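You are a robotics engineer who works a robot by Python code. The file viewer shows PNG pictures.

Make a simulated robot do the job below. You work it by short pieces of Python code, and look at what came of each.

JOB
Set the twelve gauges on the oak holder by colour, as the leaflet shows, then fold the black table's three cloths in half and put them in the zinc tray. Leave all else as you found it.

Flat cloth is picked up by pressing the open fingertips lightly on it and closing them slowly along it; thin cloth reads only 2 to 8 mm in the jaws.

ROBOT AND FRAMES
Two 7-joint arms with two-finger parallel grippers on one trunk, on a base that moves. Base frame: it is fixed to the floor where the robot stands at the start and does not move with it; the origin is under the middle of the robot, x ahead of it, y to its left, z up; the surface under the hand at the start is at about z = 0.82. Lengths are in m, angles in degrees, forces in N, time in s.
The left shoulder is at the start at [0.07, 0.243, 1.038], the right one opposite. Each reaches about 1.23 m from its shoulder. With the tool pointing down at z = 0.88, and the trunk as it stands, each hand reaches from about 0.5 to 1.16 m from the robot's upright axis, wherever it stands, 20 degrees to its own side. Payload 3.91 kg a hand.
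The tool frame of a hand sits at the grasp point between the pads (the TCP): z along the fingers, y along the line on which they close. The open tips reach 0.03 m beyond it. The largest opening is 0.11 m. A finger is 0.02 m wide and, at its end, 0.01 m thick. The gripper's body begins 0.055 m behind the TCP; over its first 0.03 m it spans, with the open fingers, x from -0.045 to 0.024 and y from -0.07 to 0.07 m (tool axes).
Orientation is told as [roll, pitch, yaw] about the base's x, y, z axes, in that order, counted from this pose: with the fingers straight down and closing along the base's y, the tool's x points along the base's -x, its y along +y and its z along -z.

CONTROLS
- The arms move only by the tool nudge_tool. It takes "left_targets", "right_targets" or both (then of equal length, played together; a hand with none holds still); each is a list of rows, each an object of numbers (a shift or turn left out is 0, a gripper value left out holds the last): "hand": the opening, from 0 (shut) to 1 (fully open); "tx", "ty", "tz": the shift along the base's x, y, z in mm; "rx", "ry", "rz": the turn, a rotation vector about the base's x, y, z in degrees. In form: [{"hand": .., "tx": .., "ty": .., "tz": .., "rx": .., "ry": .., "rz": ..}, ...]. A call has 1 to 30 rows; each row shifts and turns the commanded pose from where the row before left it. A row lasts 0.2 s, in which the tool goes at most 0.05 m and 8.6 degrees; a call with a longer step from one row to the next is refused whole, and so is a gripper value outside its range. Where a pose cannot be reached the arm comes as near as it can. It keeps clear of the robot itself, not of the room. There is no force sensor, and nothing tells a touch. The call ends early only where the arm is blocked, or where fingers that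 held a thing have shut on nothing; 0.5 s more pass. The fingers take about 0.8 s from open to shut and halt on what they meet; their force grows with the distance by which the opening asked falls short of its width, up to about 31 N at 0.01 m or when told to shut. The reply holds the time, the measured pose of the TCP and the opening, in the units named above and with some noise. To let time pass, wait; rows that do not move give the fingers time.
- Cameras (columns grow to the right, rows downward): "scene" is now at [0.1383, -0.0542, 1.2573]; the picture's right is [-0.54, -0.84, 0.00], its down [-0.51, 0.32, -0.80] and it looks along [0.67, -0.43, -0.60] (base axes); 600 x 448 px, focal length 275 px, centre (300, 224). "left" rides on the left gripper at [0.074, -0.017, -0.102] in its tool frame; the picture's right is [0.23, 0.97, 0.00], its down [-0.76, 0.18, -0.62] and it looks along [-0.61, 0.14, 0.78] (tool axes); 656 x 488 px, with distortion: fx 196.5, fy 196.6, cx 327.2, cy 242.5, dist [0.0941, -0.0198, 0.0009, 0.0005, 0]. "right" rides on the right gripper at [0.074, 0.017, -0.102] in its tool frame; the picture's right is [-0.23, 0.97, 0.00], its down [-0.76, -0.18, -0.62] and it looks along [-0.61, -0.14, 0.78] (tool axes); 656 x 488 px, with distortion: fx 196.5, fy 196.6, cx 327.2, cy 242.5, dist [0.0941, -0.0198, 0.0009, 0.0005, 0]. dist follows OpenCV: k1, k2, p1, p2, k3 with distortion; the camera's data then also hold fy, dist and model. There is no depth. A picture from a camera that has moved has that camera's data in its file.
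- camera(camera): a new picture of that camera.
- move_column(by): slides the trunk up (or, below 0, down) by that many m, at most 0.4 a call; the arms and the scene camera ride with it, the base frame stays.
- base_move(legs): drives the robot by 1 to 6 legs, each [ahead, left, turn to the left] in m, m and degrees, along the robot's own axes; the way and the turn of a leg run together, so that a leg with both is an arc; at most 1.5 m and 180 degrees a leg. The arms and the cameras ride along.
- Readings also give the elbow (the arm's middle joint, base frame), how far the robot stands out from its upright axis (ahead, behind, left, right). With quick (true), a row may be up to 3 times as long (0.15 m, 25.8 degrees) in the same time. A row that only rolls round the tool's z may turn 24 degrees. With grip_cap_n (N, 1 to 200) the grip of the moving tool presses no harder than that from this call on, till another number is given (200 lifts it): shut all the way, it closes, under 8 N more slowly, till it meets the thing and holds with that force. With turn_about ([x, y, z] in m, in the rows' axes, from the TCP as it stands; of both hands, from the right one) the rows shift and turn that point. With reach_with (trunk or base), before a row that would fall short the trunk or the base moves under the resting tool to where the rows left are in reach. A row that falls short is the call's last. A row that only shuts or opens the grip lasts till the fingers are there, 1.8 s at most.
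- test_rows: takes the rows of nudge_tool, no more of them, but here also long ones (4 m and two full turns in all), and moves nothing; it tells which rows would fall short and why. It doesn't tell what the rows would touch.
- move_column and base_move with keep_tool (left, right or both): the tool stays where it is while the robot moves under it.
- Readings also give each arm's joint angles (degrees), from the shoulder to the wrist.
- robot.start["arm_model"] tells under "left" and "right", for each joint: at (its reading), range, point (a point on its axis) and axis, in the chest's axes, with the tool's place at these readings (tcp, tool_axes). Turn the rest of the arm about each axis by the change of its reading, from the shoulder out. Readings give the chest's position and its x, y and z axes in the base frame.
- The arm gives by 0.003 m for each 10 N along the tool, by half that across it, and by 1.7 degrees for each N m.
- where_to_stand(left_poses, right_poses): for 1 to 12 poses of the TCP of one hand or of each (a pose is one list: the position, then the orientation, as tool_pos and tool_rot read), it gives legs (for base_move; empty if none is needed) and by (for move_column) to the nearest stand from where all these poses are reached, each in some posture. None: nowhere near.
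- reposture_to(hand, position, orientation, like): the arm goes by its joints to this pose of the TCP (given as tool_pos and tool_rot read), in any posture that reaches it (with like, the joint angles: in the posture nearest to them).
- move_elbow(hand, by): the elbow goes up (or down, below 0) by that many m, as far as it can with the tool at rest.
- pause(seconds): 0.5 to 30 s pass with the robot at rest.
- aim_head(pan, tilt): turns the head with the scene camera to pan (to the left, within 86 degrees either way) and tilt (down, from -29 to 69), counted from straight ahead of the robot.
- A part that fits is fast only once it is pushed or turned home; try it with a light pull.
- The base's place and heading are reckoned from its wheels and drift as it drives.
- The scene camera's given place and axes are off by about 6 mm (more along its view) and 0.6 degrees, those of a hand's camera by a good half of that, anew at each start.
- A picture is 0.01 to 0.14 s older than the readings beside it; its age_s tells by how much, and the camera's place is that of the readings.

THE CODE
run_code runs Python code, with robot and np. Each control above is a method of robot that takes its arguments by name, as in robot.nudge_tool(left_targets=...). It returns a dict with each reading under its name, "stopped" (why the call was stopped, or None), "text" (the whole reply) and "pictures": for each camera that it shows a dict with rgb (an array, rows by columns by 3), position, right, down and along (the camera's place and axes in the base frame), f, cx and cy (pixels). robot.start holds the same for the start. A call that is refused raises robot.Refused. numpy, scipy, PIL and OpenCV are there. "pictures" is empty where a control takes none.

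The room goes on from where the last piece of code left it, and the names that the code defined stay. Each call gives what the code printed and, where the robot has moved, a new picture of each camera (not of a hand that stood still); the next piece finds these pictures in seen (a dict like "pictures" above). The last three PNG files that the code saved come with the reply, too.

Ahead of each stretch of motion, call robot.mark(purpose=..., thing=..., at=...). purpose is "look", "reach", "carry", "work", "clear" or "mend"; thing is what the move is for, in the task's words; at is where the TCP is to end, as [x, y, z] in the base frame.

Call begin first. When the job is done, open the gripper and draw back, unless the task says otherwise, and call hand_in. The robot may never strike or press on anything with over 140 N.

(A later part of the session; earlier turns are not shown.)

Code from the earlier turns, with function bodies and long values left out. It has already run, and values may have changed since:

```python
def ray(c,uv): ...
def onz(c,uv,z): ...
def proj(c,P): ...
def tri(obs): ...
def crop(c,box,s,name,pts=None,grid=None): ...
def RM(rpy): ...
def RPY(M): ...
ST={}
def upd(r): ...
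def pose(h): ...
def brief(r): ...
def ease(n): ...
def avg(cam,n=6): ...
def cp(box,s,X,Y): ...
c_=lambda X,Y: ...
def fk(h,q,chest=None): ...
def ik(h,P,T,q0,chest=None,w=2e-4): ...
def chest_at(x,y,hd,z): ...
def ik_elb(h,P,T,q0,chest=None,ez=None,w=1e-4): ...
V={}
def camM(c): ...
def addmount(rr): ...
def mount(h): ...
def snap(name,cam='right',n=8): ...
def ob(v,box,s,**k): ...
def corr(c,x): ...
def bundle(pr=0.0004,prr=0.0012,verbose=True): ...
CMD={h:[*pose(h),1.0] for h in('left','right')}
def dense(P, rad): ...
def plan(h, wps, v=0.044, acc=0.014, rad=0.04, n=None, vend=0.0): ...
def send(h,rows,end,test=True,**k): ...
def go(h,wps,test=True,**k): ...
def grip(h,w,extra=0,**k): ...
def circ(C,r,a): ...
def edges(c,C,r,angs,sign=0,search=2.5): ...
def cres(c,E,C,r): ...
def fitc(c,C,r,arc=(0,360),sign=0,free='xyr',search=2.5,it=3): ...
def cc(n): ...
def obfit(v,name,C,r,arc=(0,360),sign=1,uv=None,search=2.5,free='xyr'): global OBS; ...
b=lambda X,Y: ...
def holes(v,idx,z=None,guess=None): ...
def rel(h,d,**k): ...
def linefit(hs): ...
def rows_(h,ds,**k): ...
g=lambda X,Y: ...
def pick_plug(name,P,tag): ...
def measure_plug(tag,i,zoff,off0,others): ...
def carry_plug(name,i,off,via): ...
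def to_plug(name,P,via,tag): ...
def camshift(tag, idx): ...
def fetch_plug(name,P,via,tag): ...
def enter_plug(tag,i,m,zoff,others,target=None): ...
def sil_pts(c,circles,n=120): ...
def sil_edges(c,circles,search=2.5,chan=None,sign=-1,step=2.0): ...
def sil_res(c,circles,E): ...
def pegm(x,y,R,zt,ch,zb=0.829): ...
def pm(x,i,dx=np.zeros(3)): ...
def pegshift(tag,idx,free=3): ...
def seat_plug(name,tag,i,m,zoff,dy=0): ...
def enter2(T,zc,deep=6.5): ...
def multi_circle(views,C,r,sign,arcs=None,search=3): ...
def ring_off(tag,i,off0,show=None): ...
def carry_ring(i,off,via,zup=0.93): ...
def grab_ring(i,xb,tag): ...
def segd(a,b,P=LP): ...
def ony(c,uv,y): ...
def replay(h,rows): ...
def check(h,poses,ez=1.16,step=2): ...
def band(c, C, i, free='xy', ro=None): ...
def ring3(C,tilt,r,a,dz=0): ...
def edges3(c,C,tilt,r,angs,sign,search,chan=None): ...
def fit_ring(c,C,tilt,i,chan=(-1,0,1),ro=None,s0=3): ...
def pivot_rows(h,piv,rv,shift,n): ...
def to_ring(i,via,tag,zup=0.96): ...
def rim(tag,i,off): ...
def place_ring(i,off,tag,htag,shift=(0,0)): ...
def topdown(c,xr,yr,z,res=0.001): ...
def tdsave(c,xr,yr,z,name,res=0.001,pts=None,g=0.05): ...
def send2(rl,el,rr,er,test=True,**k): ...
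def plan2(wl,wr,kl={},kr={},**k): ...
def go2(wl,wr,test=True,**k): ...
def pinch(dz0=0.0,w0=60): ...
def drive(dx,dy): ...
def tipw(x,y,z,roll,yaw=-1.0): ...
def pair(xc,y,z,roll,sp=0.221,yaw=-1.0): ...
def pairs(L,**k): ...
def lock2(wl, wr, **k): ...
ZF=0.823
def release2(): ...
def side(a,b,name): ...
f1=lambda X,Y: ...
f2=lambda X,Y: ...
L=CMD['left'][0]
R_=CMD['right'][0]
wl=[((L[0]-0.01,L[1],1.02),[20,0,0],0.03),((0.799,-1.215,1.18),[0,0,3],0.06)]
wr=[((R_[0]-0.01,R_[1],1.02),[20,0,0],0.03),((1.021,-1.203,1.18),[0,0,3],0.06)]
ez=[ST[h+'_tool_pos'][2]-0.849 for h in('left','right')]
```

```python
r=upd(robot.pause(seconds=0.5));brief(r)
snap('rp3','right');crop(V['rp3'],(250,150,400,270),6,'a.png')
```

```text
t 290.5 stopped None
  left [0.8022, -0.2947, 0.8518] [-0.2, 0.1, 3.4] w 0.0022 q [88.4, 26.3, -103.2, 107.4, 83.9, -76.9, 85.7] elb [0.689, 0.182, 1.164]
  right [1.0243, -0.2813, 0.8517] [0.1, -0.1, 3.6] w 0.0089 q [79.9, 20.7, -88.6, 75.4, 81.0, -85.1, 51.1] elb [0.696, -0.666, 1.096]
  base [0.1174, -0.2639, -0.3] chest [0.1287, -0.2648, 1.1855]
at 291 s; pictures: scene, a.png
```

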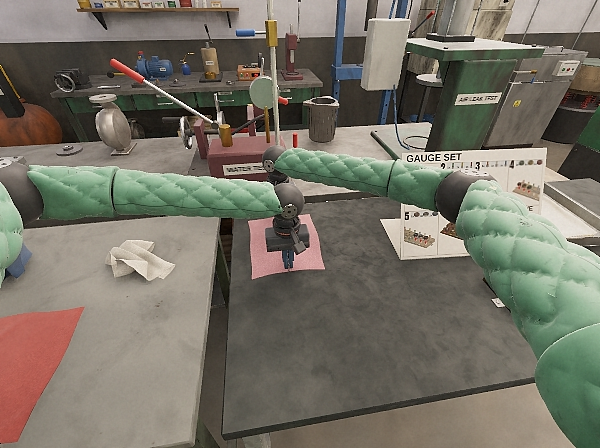

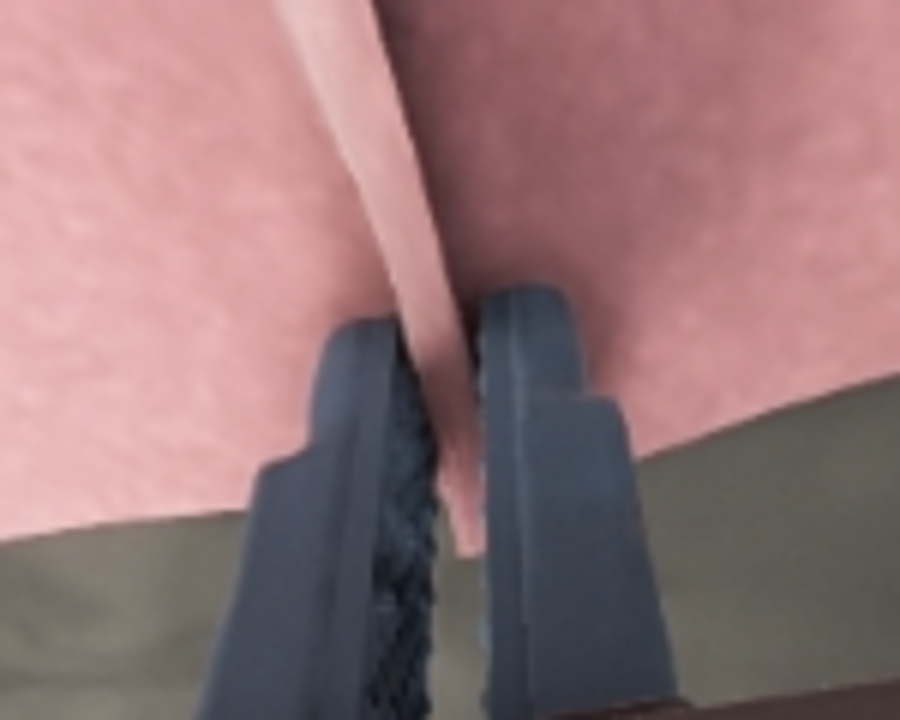

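```python
rows=[dict(tz=1.5,hand=0.0),dict(tz=1.3,hand=0.0),dict(tz=1.2,hand=0.0),dict(hand=0.0)];d=np.array([0,0,0.004])
robot.mark(purpose="work",thing="pink cloth",at=[0.802,-0.2922,0.853])
send2([dict(r_) for r_ in rows],[CMD['left'][0]+d,CMD['left'][1],0.],[dict(r_) for r_ in rows],[CMD['right'][0]+d,CMD['right'][1],0.],False)
snap('rp4','right');crop(V['rp4'],(250,150,400,270),6,'a.png')
```

```text
left 4 rows t 292.3 pos [0.8022, -0.293, 0.8528] err mm [ 0.2 -0.8 -0.2] rot [-0.1, 0.2, 3.3] w 0.0022 q [  88.   26. -103.  108.   84.  -77.   86.] elb [0.688, 0.184, 1.165]
right 4 rows t 292.3 pos [1.0247, -0.2803, 0.8532] err mm [ 0.2 -1.3  0.2] rot [0.0, 0.0, 3.6] w 0.0084 q [ 80.  21. -89.  76.  81. -85.  51.] elb [0.696, -0.666, 1.098]
at 292 s; pictures: scene, a.png
```

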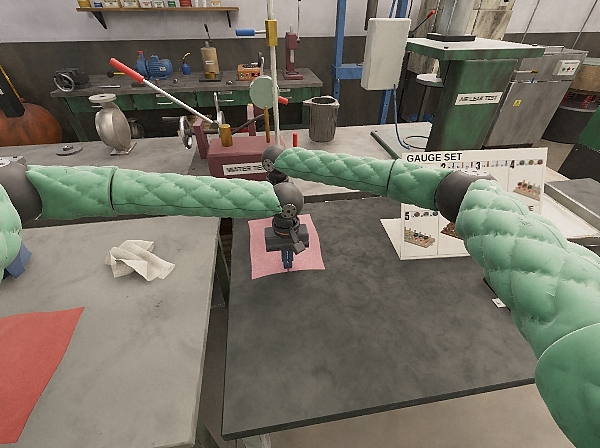

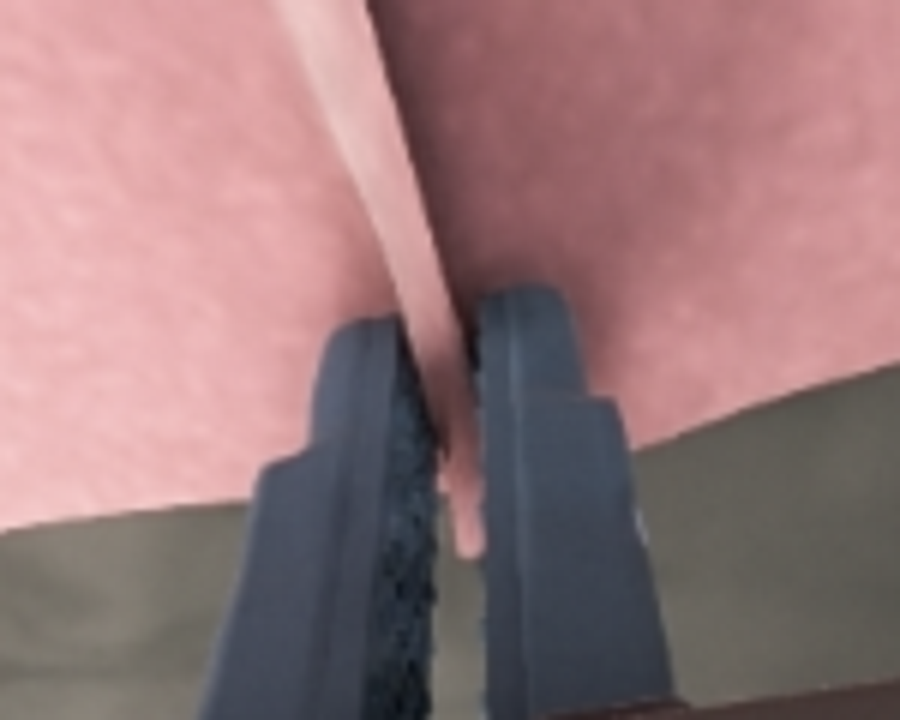

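```python
robot.mark(purpose="work",thing="pink cloth",at=[0.8025,-0.2922,0.893])
go2([(CMD['left'][0]+[0.0003,0,0.04],)],[(CMD['right'][0]+[-0.0003,0,0.04],)],v=0.015,acc=0.006)
snap('rp5','right');crop(V['rp5'],(200,100,450,270),4,'a.png')
```

```text
left 6 rows t 294.1 pos [0.8028, -0.2937, 0.8923] err mm [ 0.5 -1.5 -0.7] rot [0.0, 0.2, 3.3] w 0.0022 q [  91.   27. -102.  109.   87.  -79.   86.] elb [0.687, 0.187, 1.187]
right 6 rows t 294.1 pos [1.0243, -0.2805, 0.8928] err mm [ 0.1 -1.5 -0.2] rot [0.0, 0.0, 3.6] w 0.0084 q [ 83.  21. -88.  77.  83. -87.  52.] elb [0.698, -0.67, 1.12]
at 294 s; pictures: scene, right, left, a.png
```

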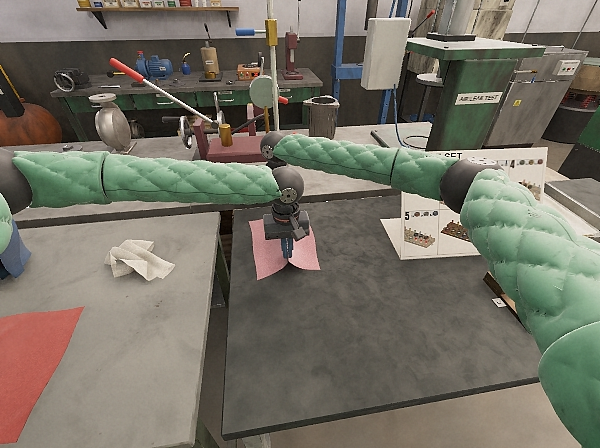

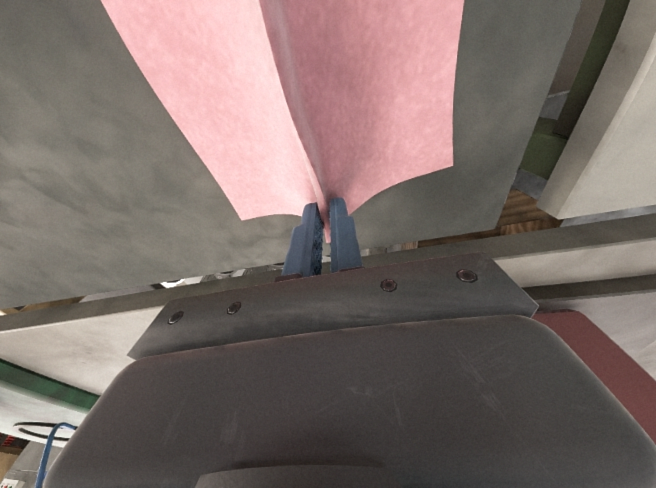

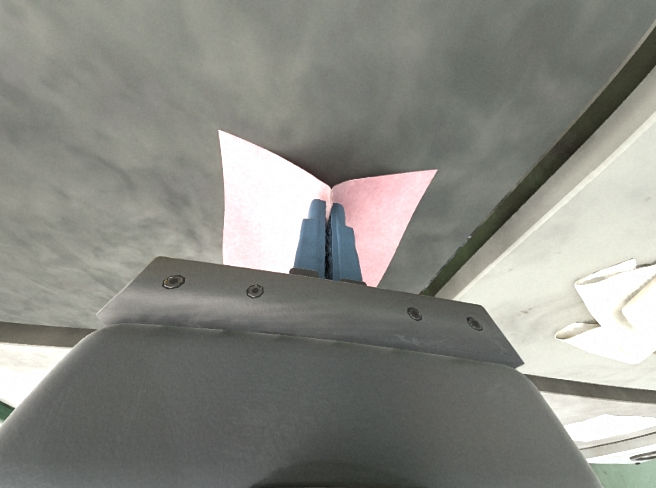

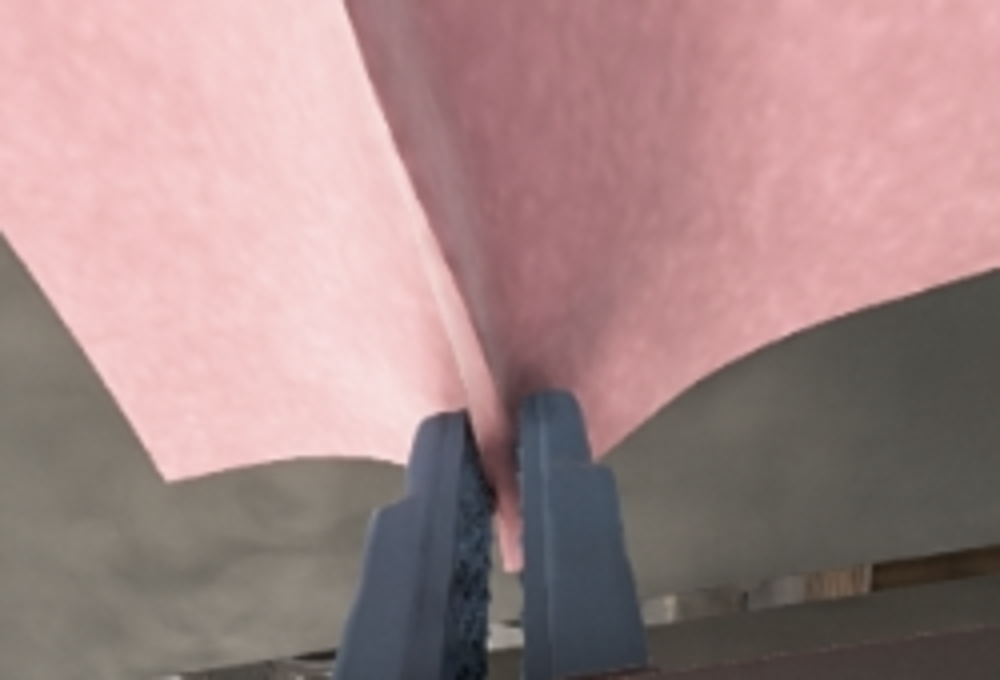

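```python
robot.mark(purpose="work",thing="pink cloth",at=[0.803,-0.284,1.265])
L=CMD['left'][0];R_=CMD['right'][0];SP=np.linalg.norm(L-R_);print(SP)
wl=[((L[0],L[1],1.0),),((0.803,-0.284,1.265),[0,0,-1])];wr=[((R_[0],R_[1],1.0),),((0.803+SP-0.0003,-0.288,1.265),[0,0,-1])]
send2(*lock2(wl,wr,v=0.03,acc=0.007,rad=0.05))
snap('sp4','scene');crop(V['sp4'],(200,0,400,220),4,'a.png')
```

```text
0.22229226257339682
spacing [0.222  0.2223] 17
left 17 rows t 297.9 pos [0.8035, -0.2856, 1.2642] err mm [ 0.5 -1.6 -0.8] rot [0.1, 0.1, -1.1] w 0.0022 q [111.  27. -86. 102. 111. -99.  77.] elb [0.652, 0.187, 1.37]
right 17 rows t 297.9 pos [1.0255, -0.2898, 1.2644] err mm [ 0.5 -1.8 -0.6] rot [0.0, 0.2, -1.0] w 0.0084 q [ 105.   19.  -83.   70.   99. -106.   54.] elb [0.69, -0.649, 1.324]
at 299 s; pictures: scene, right, left, a.png
```

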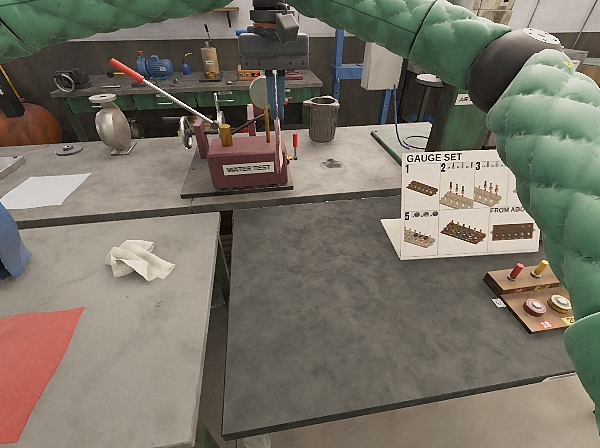

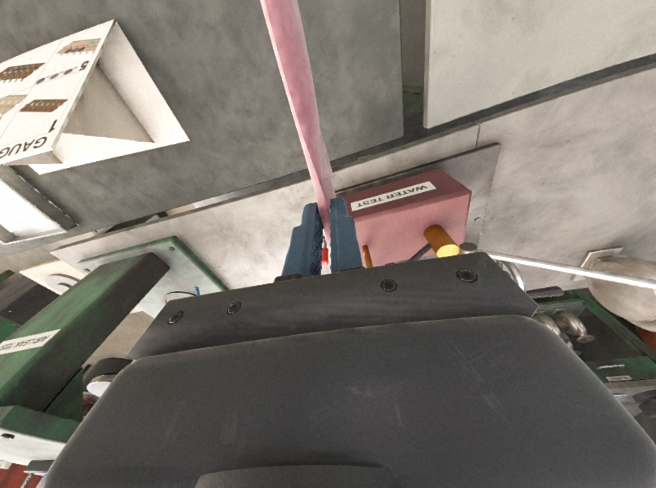

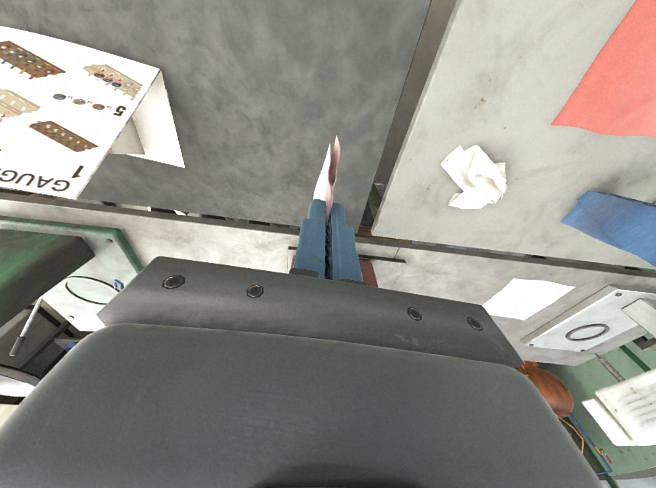

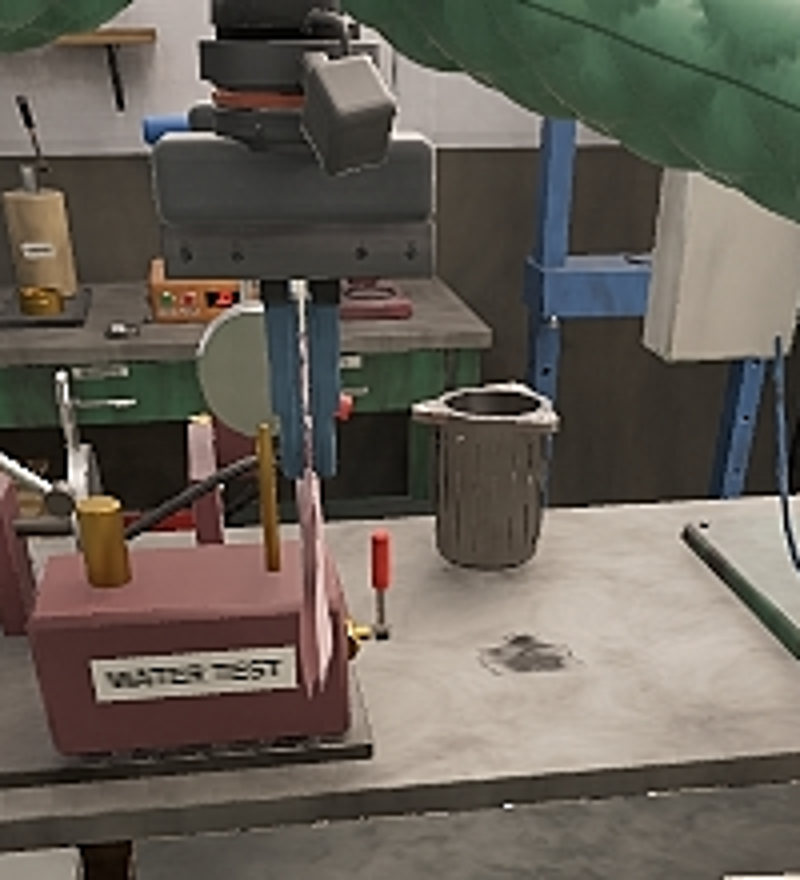

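```python
robot.mark(purpose="carry",thing="pink cloth",at=[0.848,-1.265,0.87])
drive(0.0,-0.905)
snap('sp5','scene');snap('lp5','left');snap('rp6','right')
tdsave(cc('rp6'),(0.70,1.2),(-1.42,-0.95),0.857,'a.png',0.0006)
tdsave(V['lp5'],(0.70,1.2),(-1.42,-0.95),0.857,'b.png',0.0006)
tdsave(cc('rp6'),(0.70,1.2),(-1.42,-0.95),0.828,'c.png',0.0006)
```

```text
t 303.9 stopped None
  left [0.8051, -1.242, 1.2644] [0.2, 0.1, -1.8] w 0.0022 q [111.2, 27.0, -85.7, 102.3, 111.1, -99.2, 76.9] elb [0.659, -0.766, 1.37]
  right [1.027, -1.2494, 1.2644] [0.1, 0.2, -1.7] w 0.0084 q [104.7, 18.7, -82.9, 69.5, 98.8, -105.5, 53.6] elb [0.687, -1.602, 1.324]
  base [0.1197, -1.2098, -0.8] chest [0.1313, -1.2137, 1.1858]
at 305 s; pictures: scene, right, left, a.png, b.png, c.png
```

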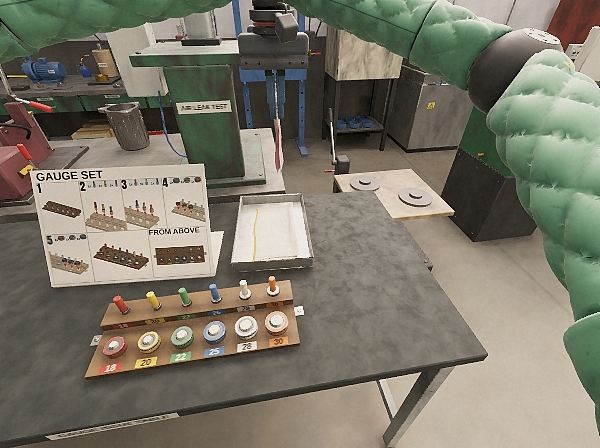

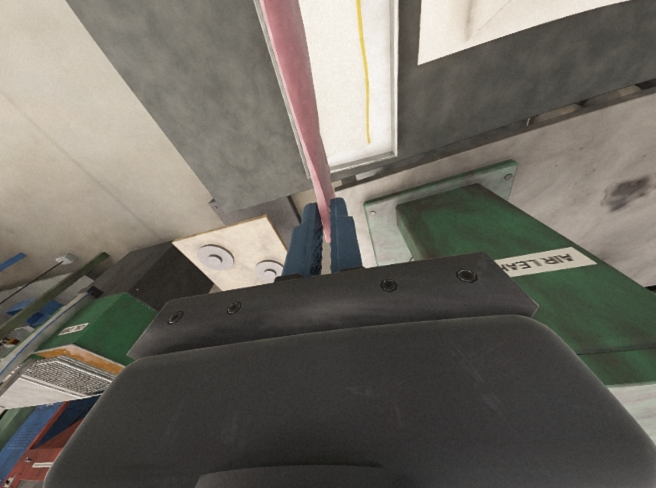

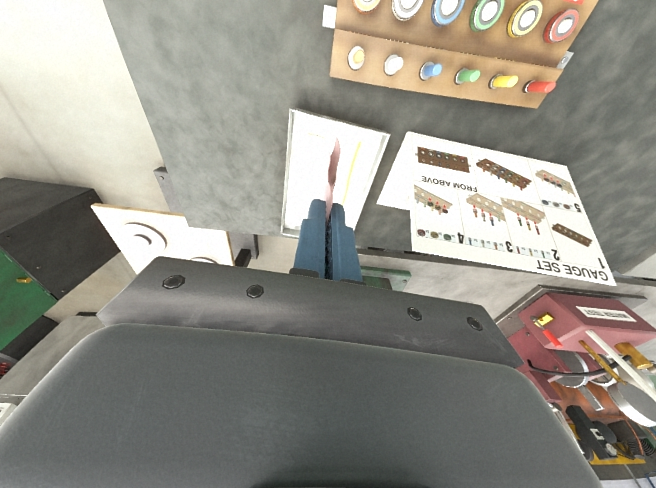

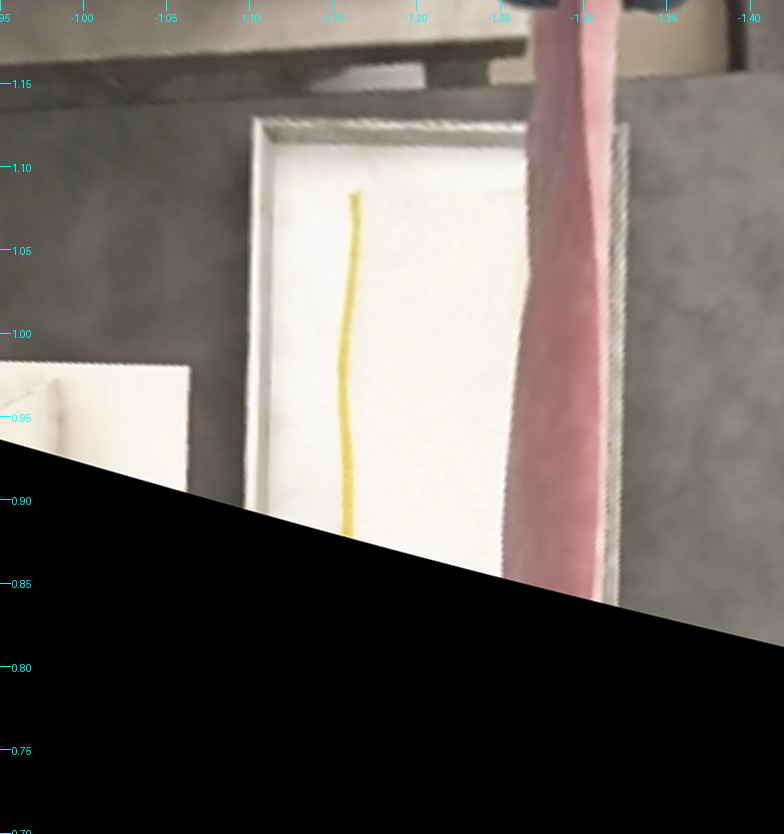

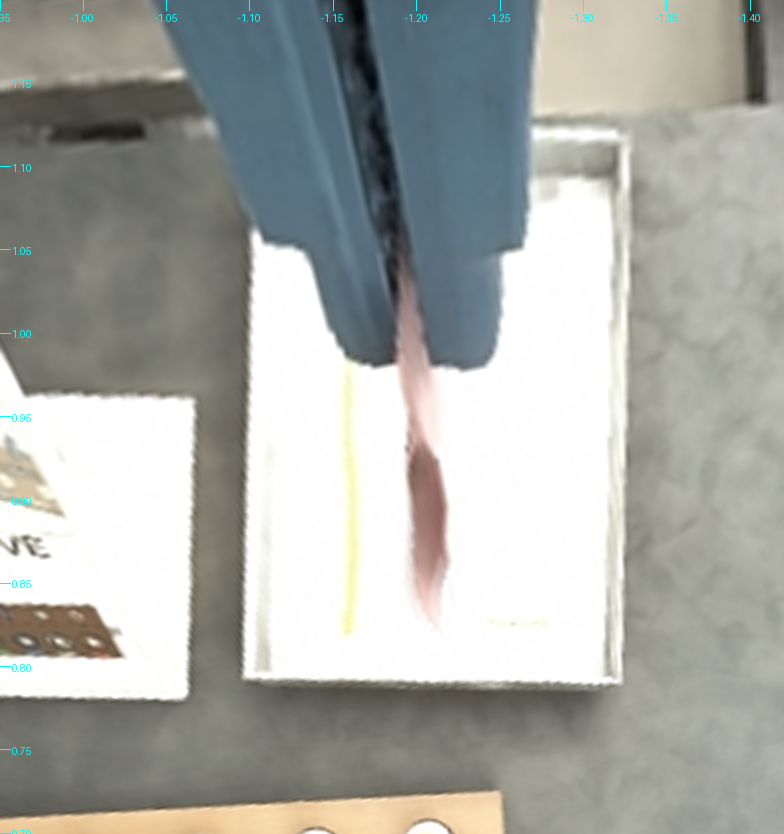

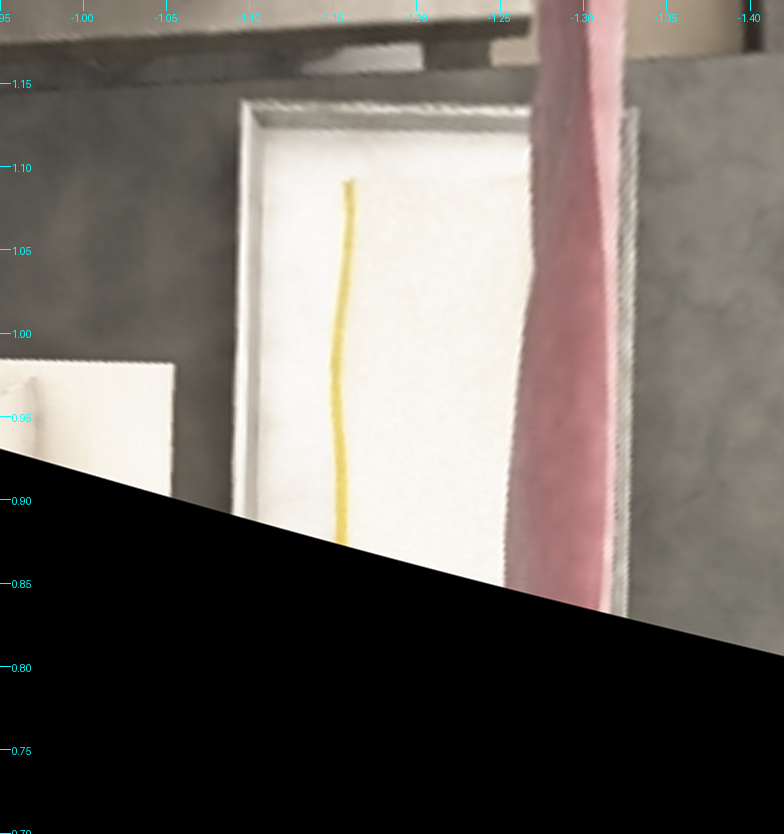

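```python
SP=np.linalg.norm(CMD['left'][0]-CMD['right'][0]);print(SP)
dy=-0.0275;xc=0.959;z3=ZF+0.008
wl,wr=pairs([(0.95,-1.16,1.06,6),(xc,-1.115+dy,z3+0.125,10)],sp=SP)
robot.mark(purpose="carry",thing="pink cloth",at=[0.848,-1.272,0.87])
send2(*lock2(wl,wr,v=0.035,acc=0.006,rad=0.06))
snap('sp6','scene');crop(V['sp6'],(180,120,380,320),4,'b.png')
assert ST['left_width']>0.0012 and ST['right_width']>0.0012
```

```text
0.22202335462739037
spacing [0.222 0.222] 15
left 15 rows t 309.2 pos [0.8471, -1.1442, 0.9858] err mm [-0.8  1.6  0.3] rot [9.8, 0.1, -1.1] w 0.0022 q [  98.   33. -100.  108.   91.  -92.   74.] elb [0.664, -0.71, 1.242]
right 15 rows t 309.2 pos [1.0689, -1.1484, 0.9855] err mm [-1.   1.2 -0. ] rot [9.7, 0.0, -1.0] w 0.0086 q [ 87.  13. -85.  66.  91. -84.  53.] elb [0.717, -1.55, 1.164]
at 309 s; pictures: scene, right, left, b.png
```

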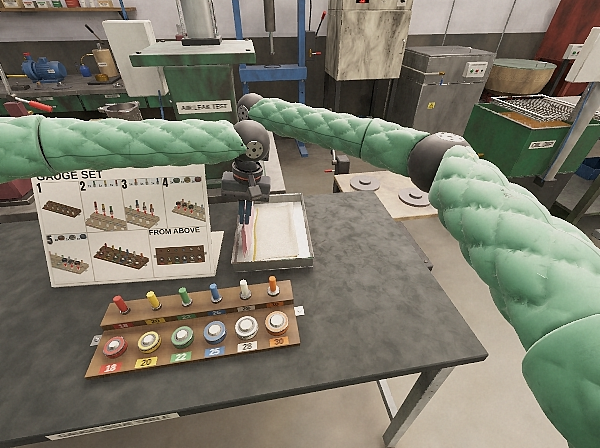

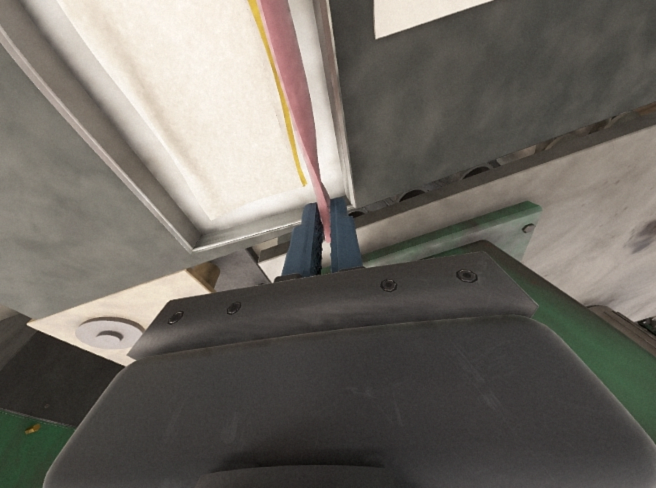

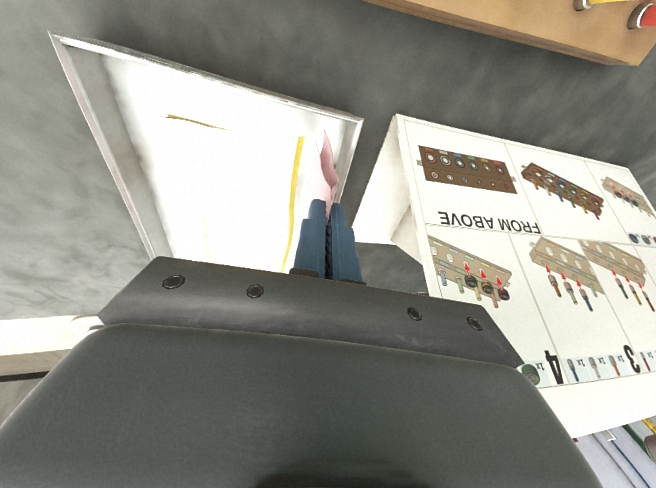

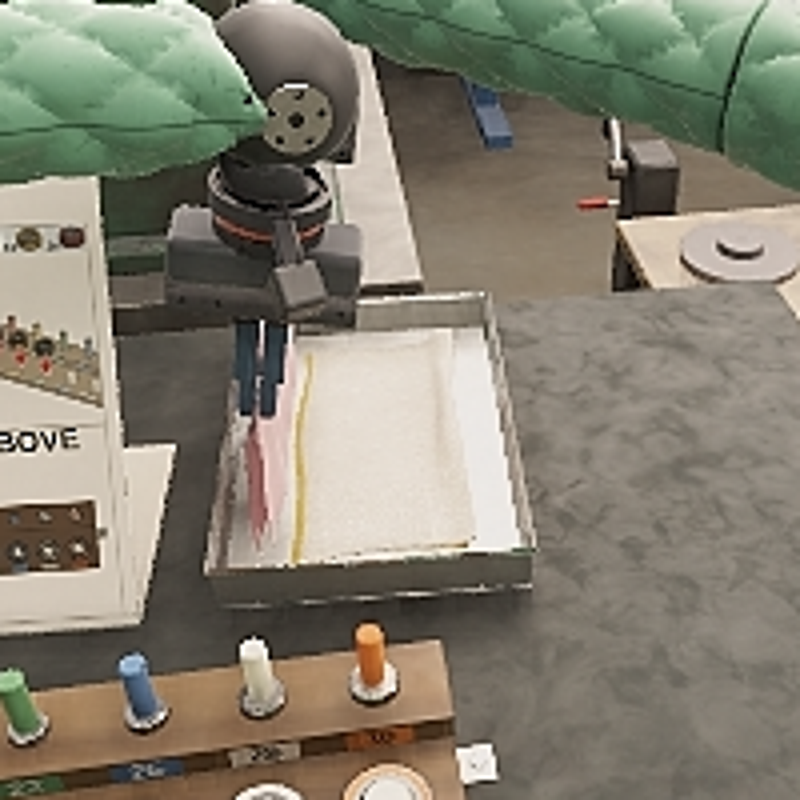

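```python
wl,wr=pairs([(xc,-1.140+dy,z3+0.104,14),(xc,-1.189+dy,z3+0.053,22),(xc,-1.234+dy,z3+0.014,30)],sp=SP)
a=lock2(wl,wr,v=0.02,acc=0.006,rad=0.03)
robot.mark(purpose="carry",thing="pink cloth",at=[float(t) for t in a[1][0]])
send2(*a)
snap('sp7','scene');snap('lp7','left');snap('rp7','right');crop(V['sp7'],(205,150,365,290),7,'a.png')
```

```text
spacing [0.222 0.222] 12
left 12 rows t 312.8 pos [0.8471, -1.2732, 0.8712] err mm [-0.6  1.4  0.2] rot [29.8, 0.0, -0.9] w 0.0022 q [  93.   12. -109.   94.   87. -101.   81.] elb [0.729, -0.902, 1.203]
right 12 rows t 312.8 pos [1.0688, -1.2772, 0.8709] err mm [-0.9  1.2 -0.1] rot [29.7, -0.2, -1.0] w 0.0089 q [ 74.  27. -78.  72.  97. -69.  39.] elb [0.661, -1.679, 1.06]
at 313 s; pictures: scene, right, left, a.png
```

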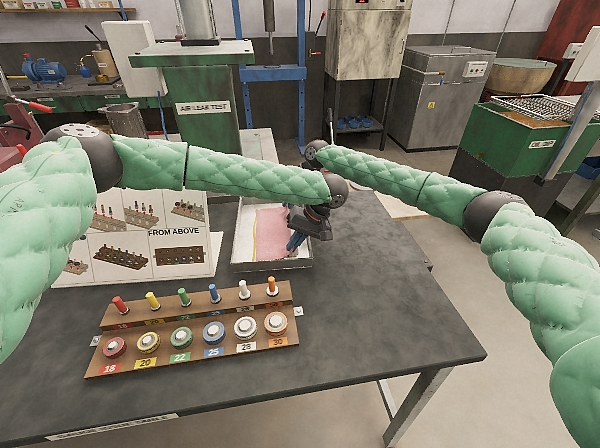

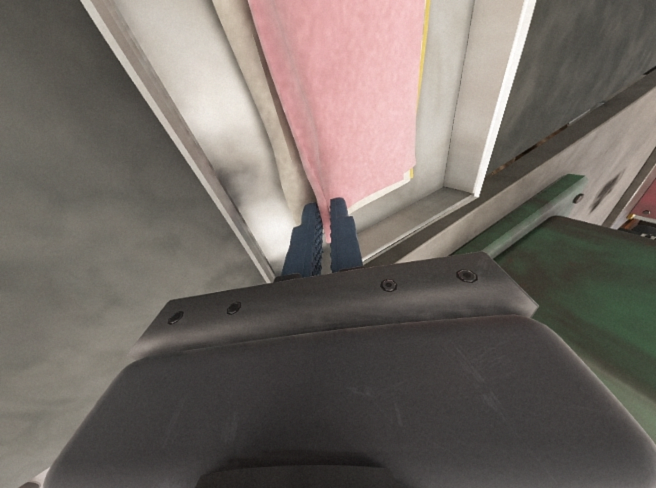

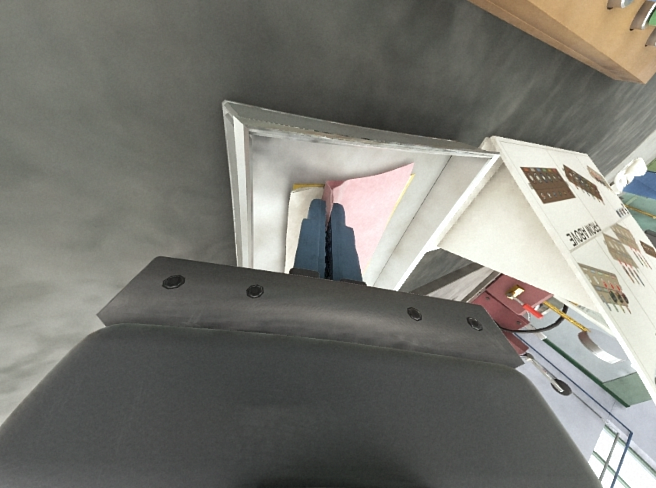

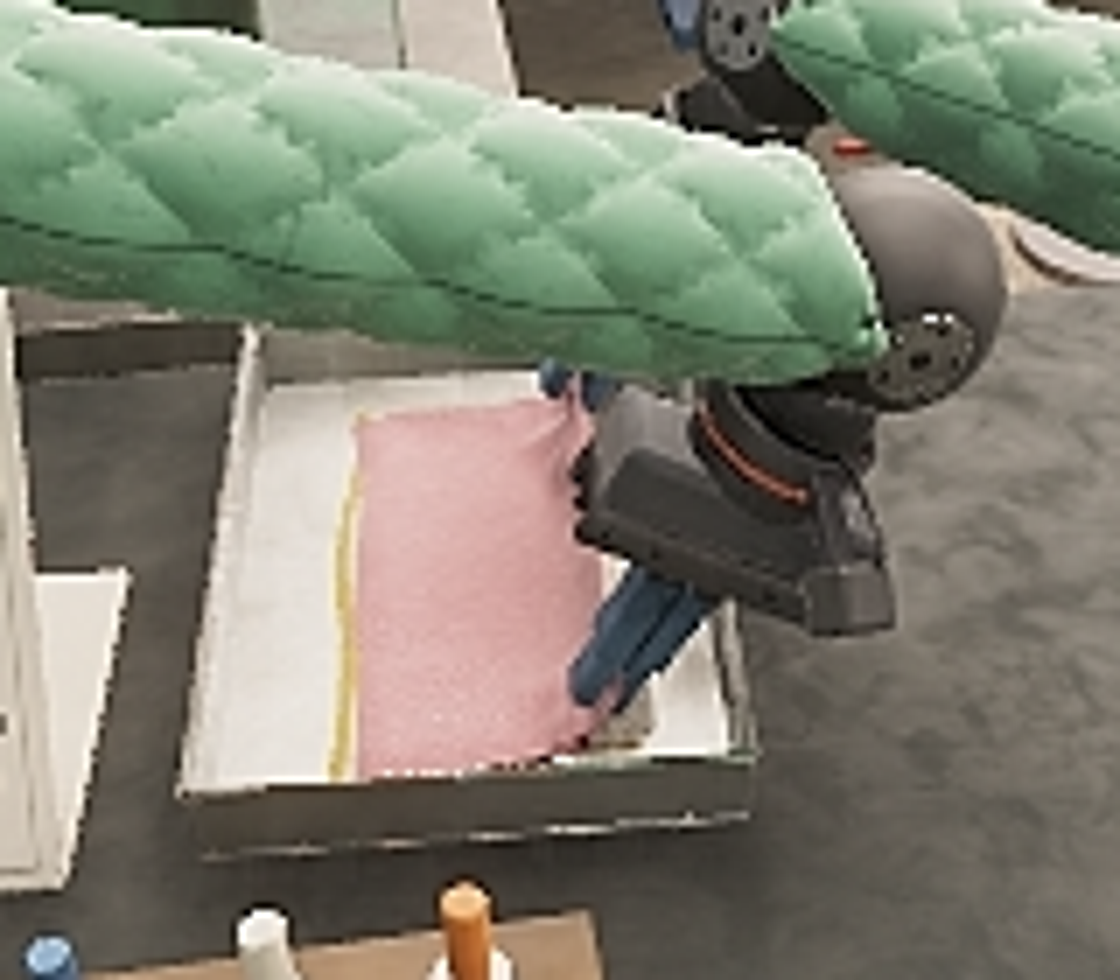

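```python
rows,d=release2();rl=[dict(r_) for r_ in rows];rr=[dict(r_) for r_ in rows];rr[0]['hand']=23/110
robot.mark(purpose="clear",thing="pink cloth",at=[float(t) for t in CMD['left'][0]+d])
send2(rl,[CMD['left'][0]+d,CMD['left'][1],16/110],rr,[CMD['right'][0]+d,CMD['right'][1],23/110])
snap('sp8','scene');snap('lp8','left');snap('rp8','right');crop(V['sp8'],(205,150,365,290),7,'a.png')
side(topdown(cc('rp8'),(0.76,1.15),(-1.35,-1.07),0.832,0.0005),topdown(V['lp8'],(0.76,1.15),(-1.35,-1.07),0.832,0.0005),'b.png')
```

```text
left 8 rows t 314.9 pos [0.848, -1.3001, 0.9274] err mm [ 0.3  1.5 -0.1] rot [29.8, 0.1, -0.9] w 0.0161 q [  99.    9. -110.   92.   93. -101.   81.] elb [0.7269, -0.928, 1.255]
right 8 rows t 314.9 pos [1.0692, -1.3042, 0.9272] err mm [-0.5  1.2 -0.3] rot [29.8, -0.1, -1.0] w 0.0228 q [ 77.  30. -78.  74. 100. -72.  40.] elb [0.657, -1.7, 1.087]
at 315 s; pictures: scene, right, left, a.png, b.png
```

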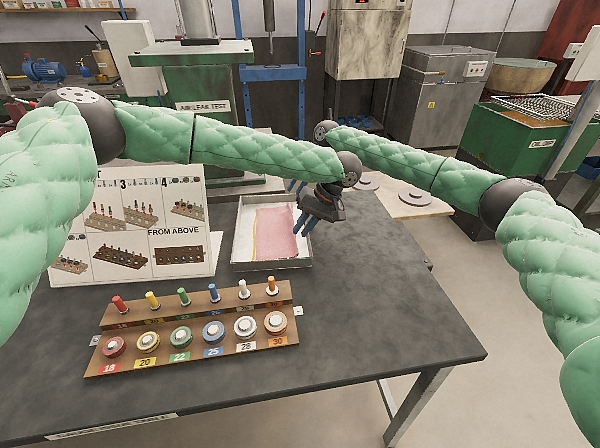

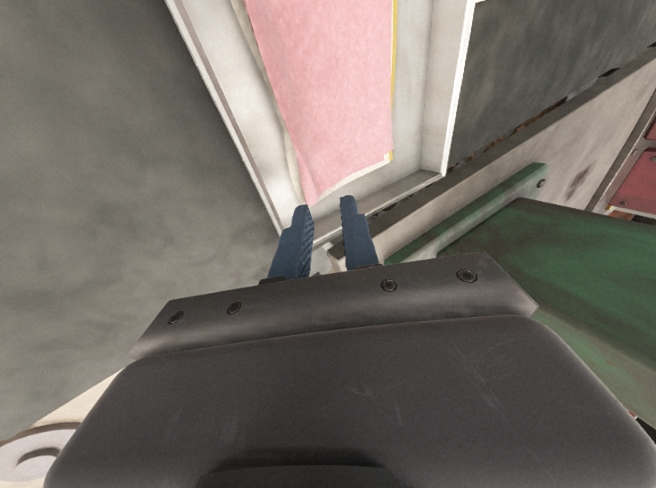

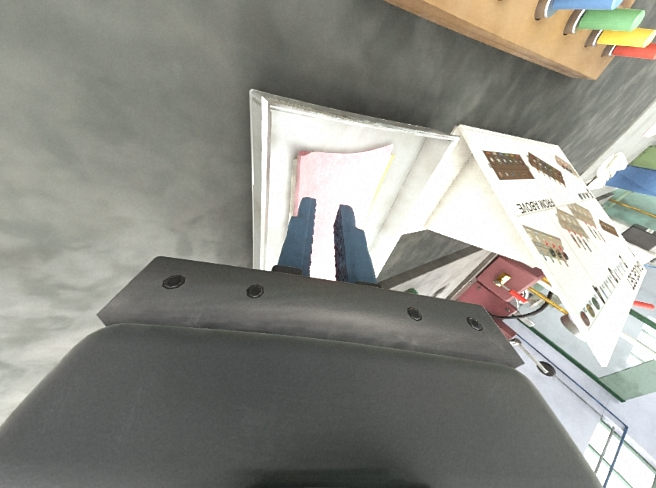

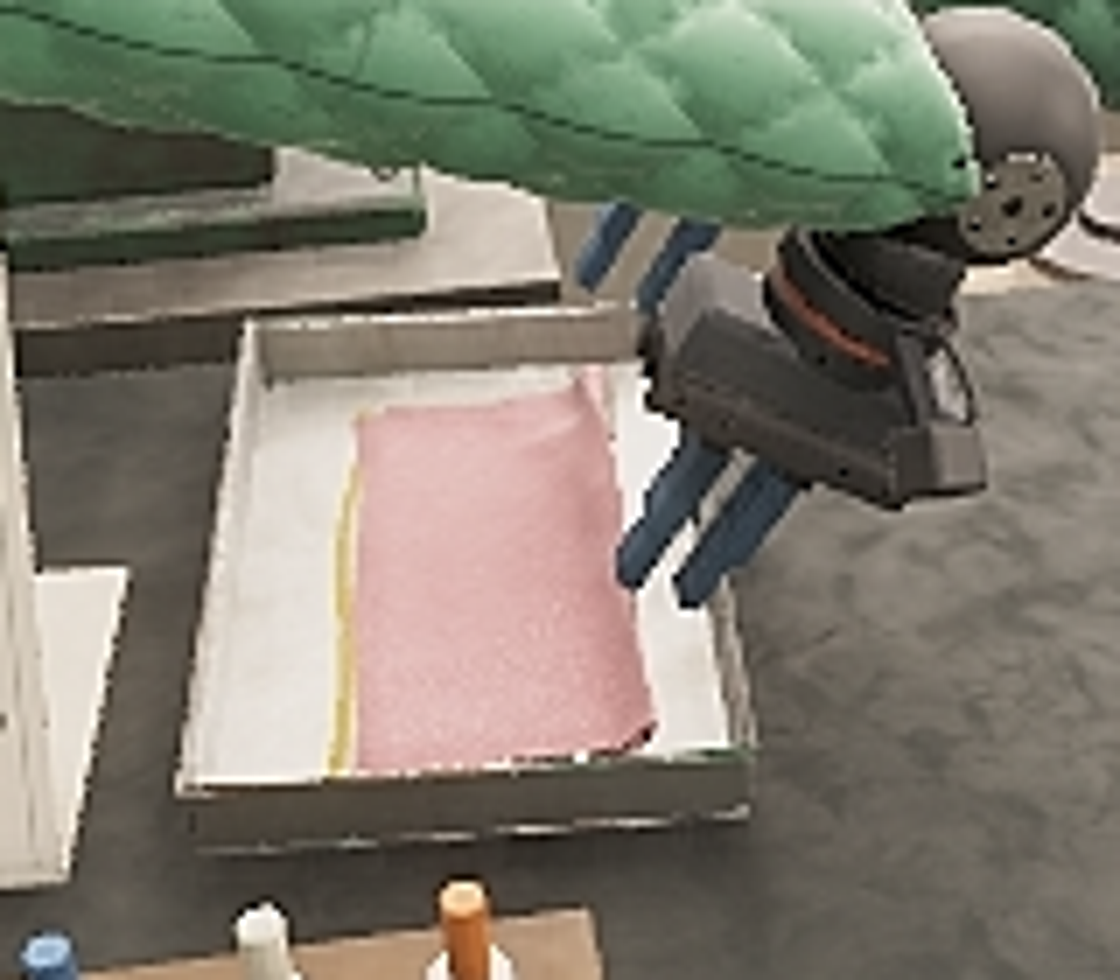

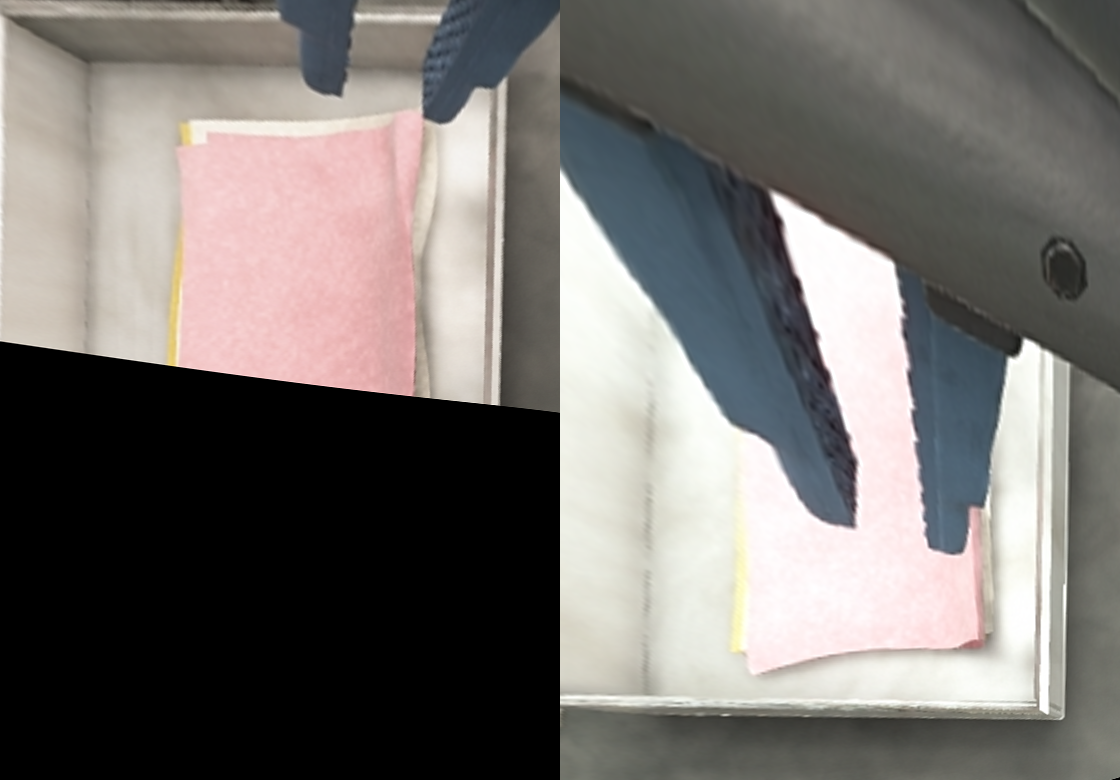

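```python
crop(V['rp8'],(230,60,430,230),6,'a.png',grid=10);crop(V['lp8'],(270,120,420,230),7,'b.png',grid=10)
sc=V['sp8'];g=lambda X,Y:cp((205,150),7,X,Y)
print('far free corner',tri([(sc,g(358,422)),(cc('rp8'),(391,149))]))
print('tray far-left top',tri([(sc,g(246,322)),(cc('rp8'),(443,175))]))
print('far fold corner',tri([(sc,g(597,367)),(cc('rp8'),(311,205))]))
print('near fold corner',tri([(sc,g(655,725)),(V['lp8'],(299,153))]))
print('tray near-right top',tri([(sc,g(757,748)),(V['lp8'],(251,90))]))
```

```text
far free corner (array([ 1.0815, -1.152 ,  0.8261]), [array([0.6, 0.8]), array([2.7, 0.9])])
tray far-left top (array([ 1.132 , -1.0959,  0.8575]), [array([0.4, 0.8]), array([2.3, 1.2])])
far fold corner (array([ 1.0903, -1.2769,  0.8455]), [array([1.1, 0.6]), array([4.3, 0.4])])
near fold corner (array([ 0.829 , -1.281 ,  0.8438]), [array([1.5, 1.4]), array([5. , 5.5])])
tray near-right top (array([ 0.7917, -1.3207,  0.8646]), [array([2.9, 1.3]), array([14.9, 11.9])])
at 315 s; pictures: a.png, b.png
```

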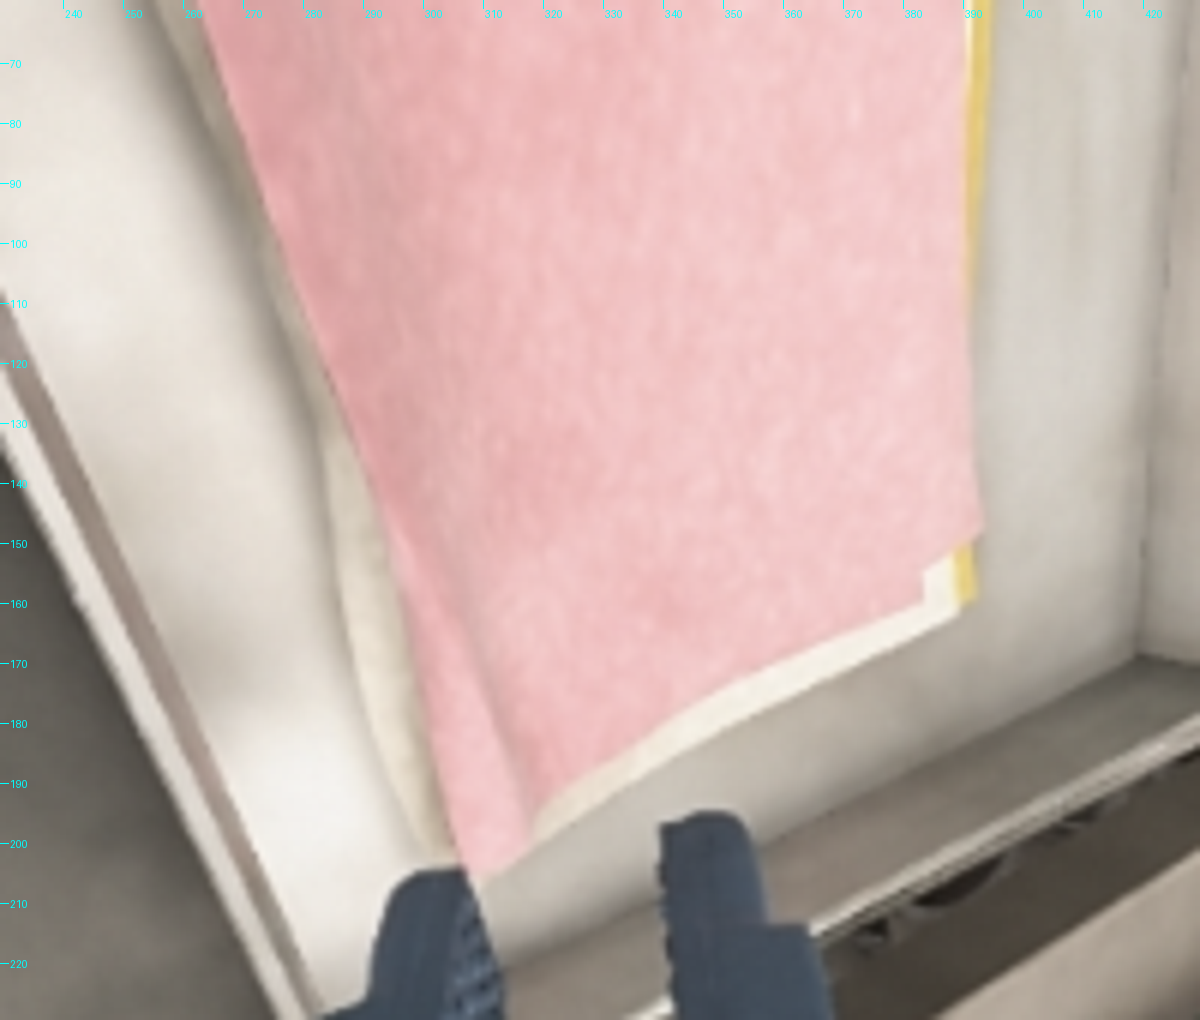

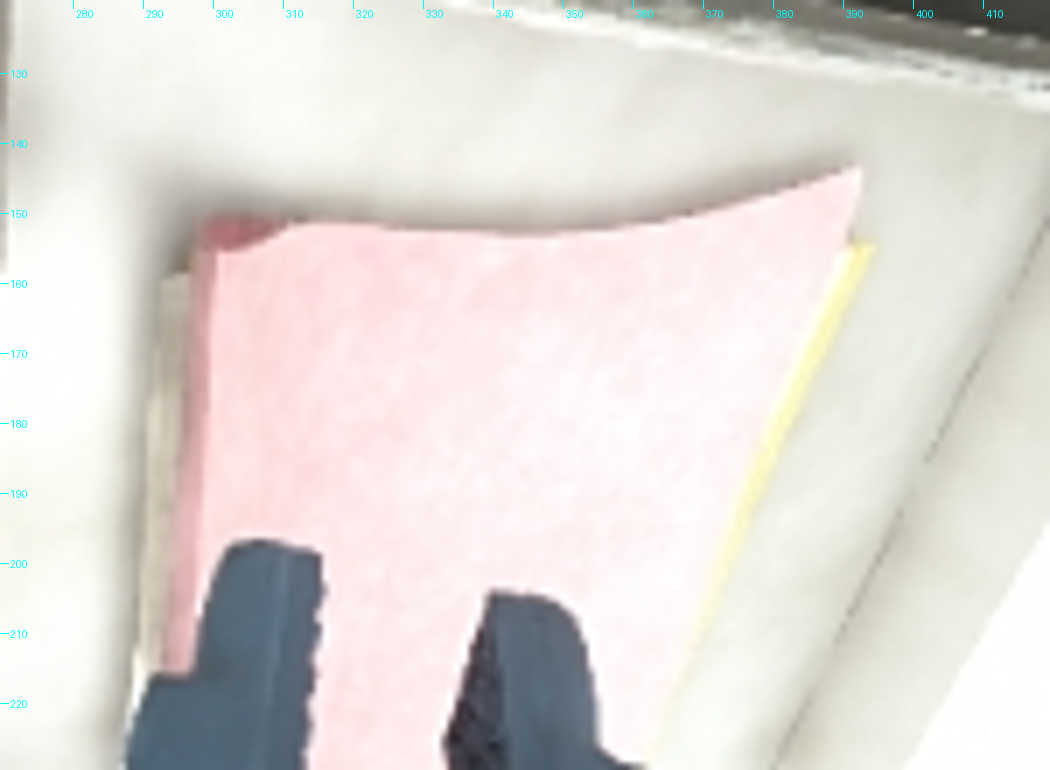

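```python
L=CMD['left'][0];R_=CMD['right'][0]
robot.mark(purpose="clear",thing="pink cloth",at=[0.60,-1.05,1.12])
go2([((L[0]-0.03,L[1]+0.01,1.05),[18,0,0],0.05),((0.62,-1.02,1.12),[0,0,0],0.11)],[((R_[0]-0.02,R_[1]-0.02,1.05),[18,0,0],0.05),((0.74,-1.45,1.12),[0,0,0],0.11)],rad=0.08)
r=upd(robot.pause(seconds=2))
snap('sf','scene');snap('lf','left');snap('rf','right')
crop(V['sf'],(60,170,340,390),5,'a.png')
tdsave(cc('rf'),(0.52,1.16),(-1.4,-0.95),0.83,'b.png',0.0007)
crop(V['lf'],(170,50,480,270),4.5,'c.png')
```

```text
left 14 rows t 318.1 pos [0.6197, -1.0179, 1.1199] err mm [-0.3  2.1 -0.1] rot [-0.1, 0.0, 0.2] w 0.109 q [109.  59. -92. 138. 107. -92.  81.] elb [0.494, -0.531, 1.284]
right 14 rows t 318.1 pos [0.7394, -1.4485, 1.1201] err mm [-0.6  1.5  0.1] rot [0.1, -0.3, -0.1] w 0.1085 q [ 96.  56. -81. 123. 100. -99.  68.] elb [0.507, -1.888, 1.224]
at 320 s; pictures: scene, right, left, a.png, b.png, c.png
```

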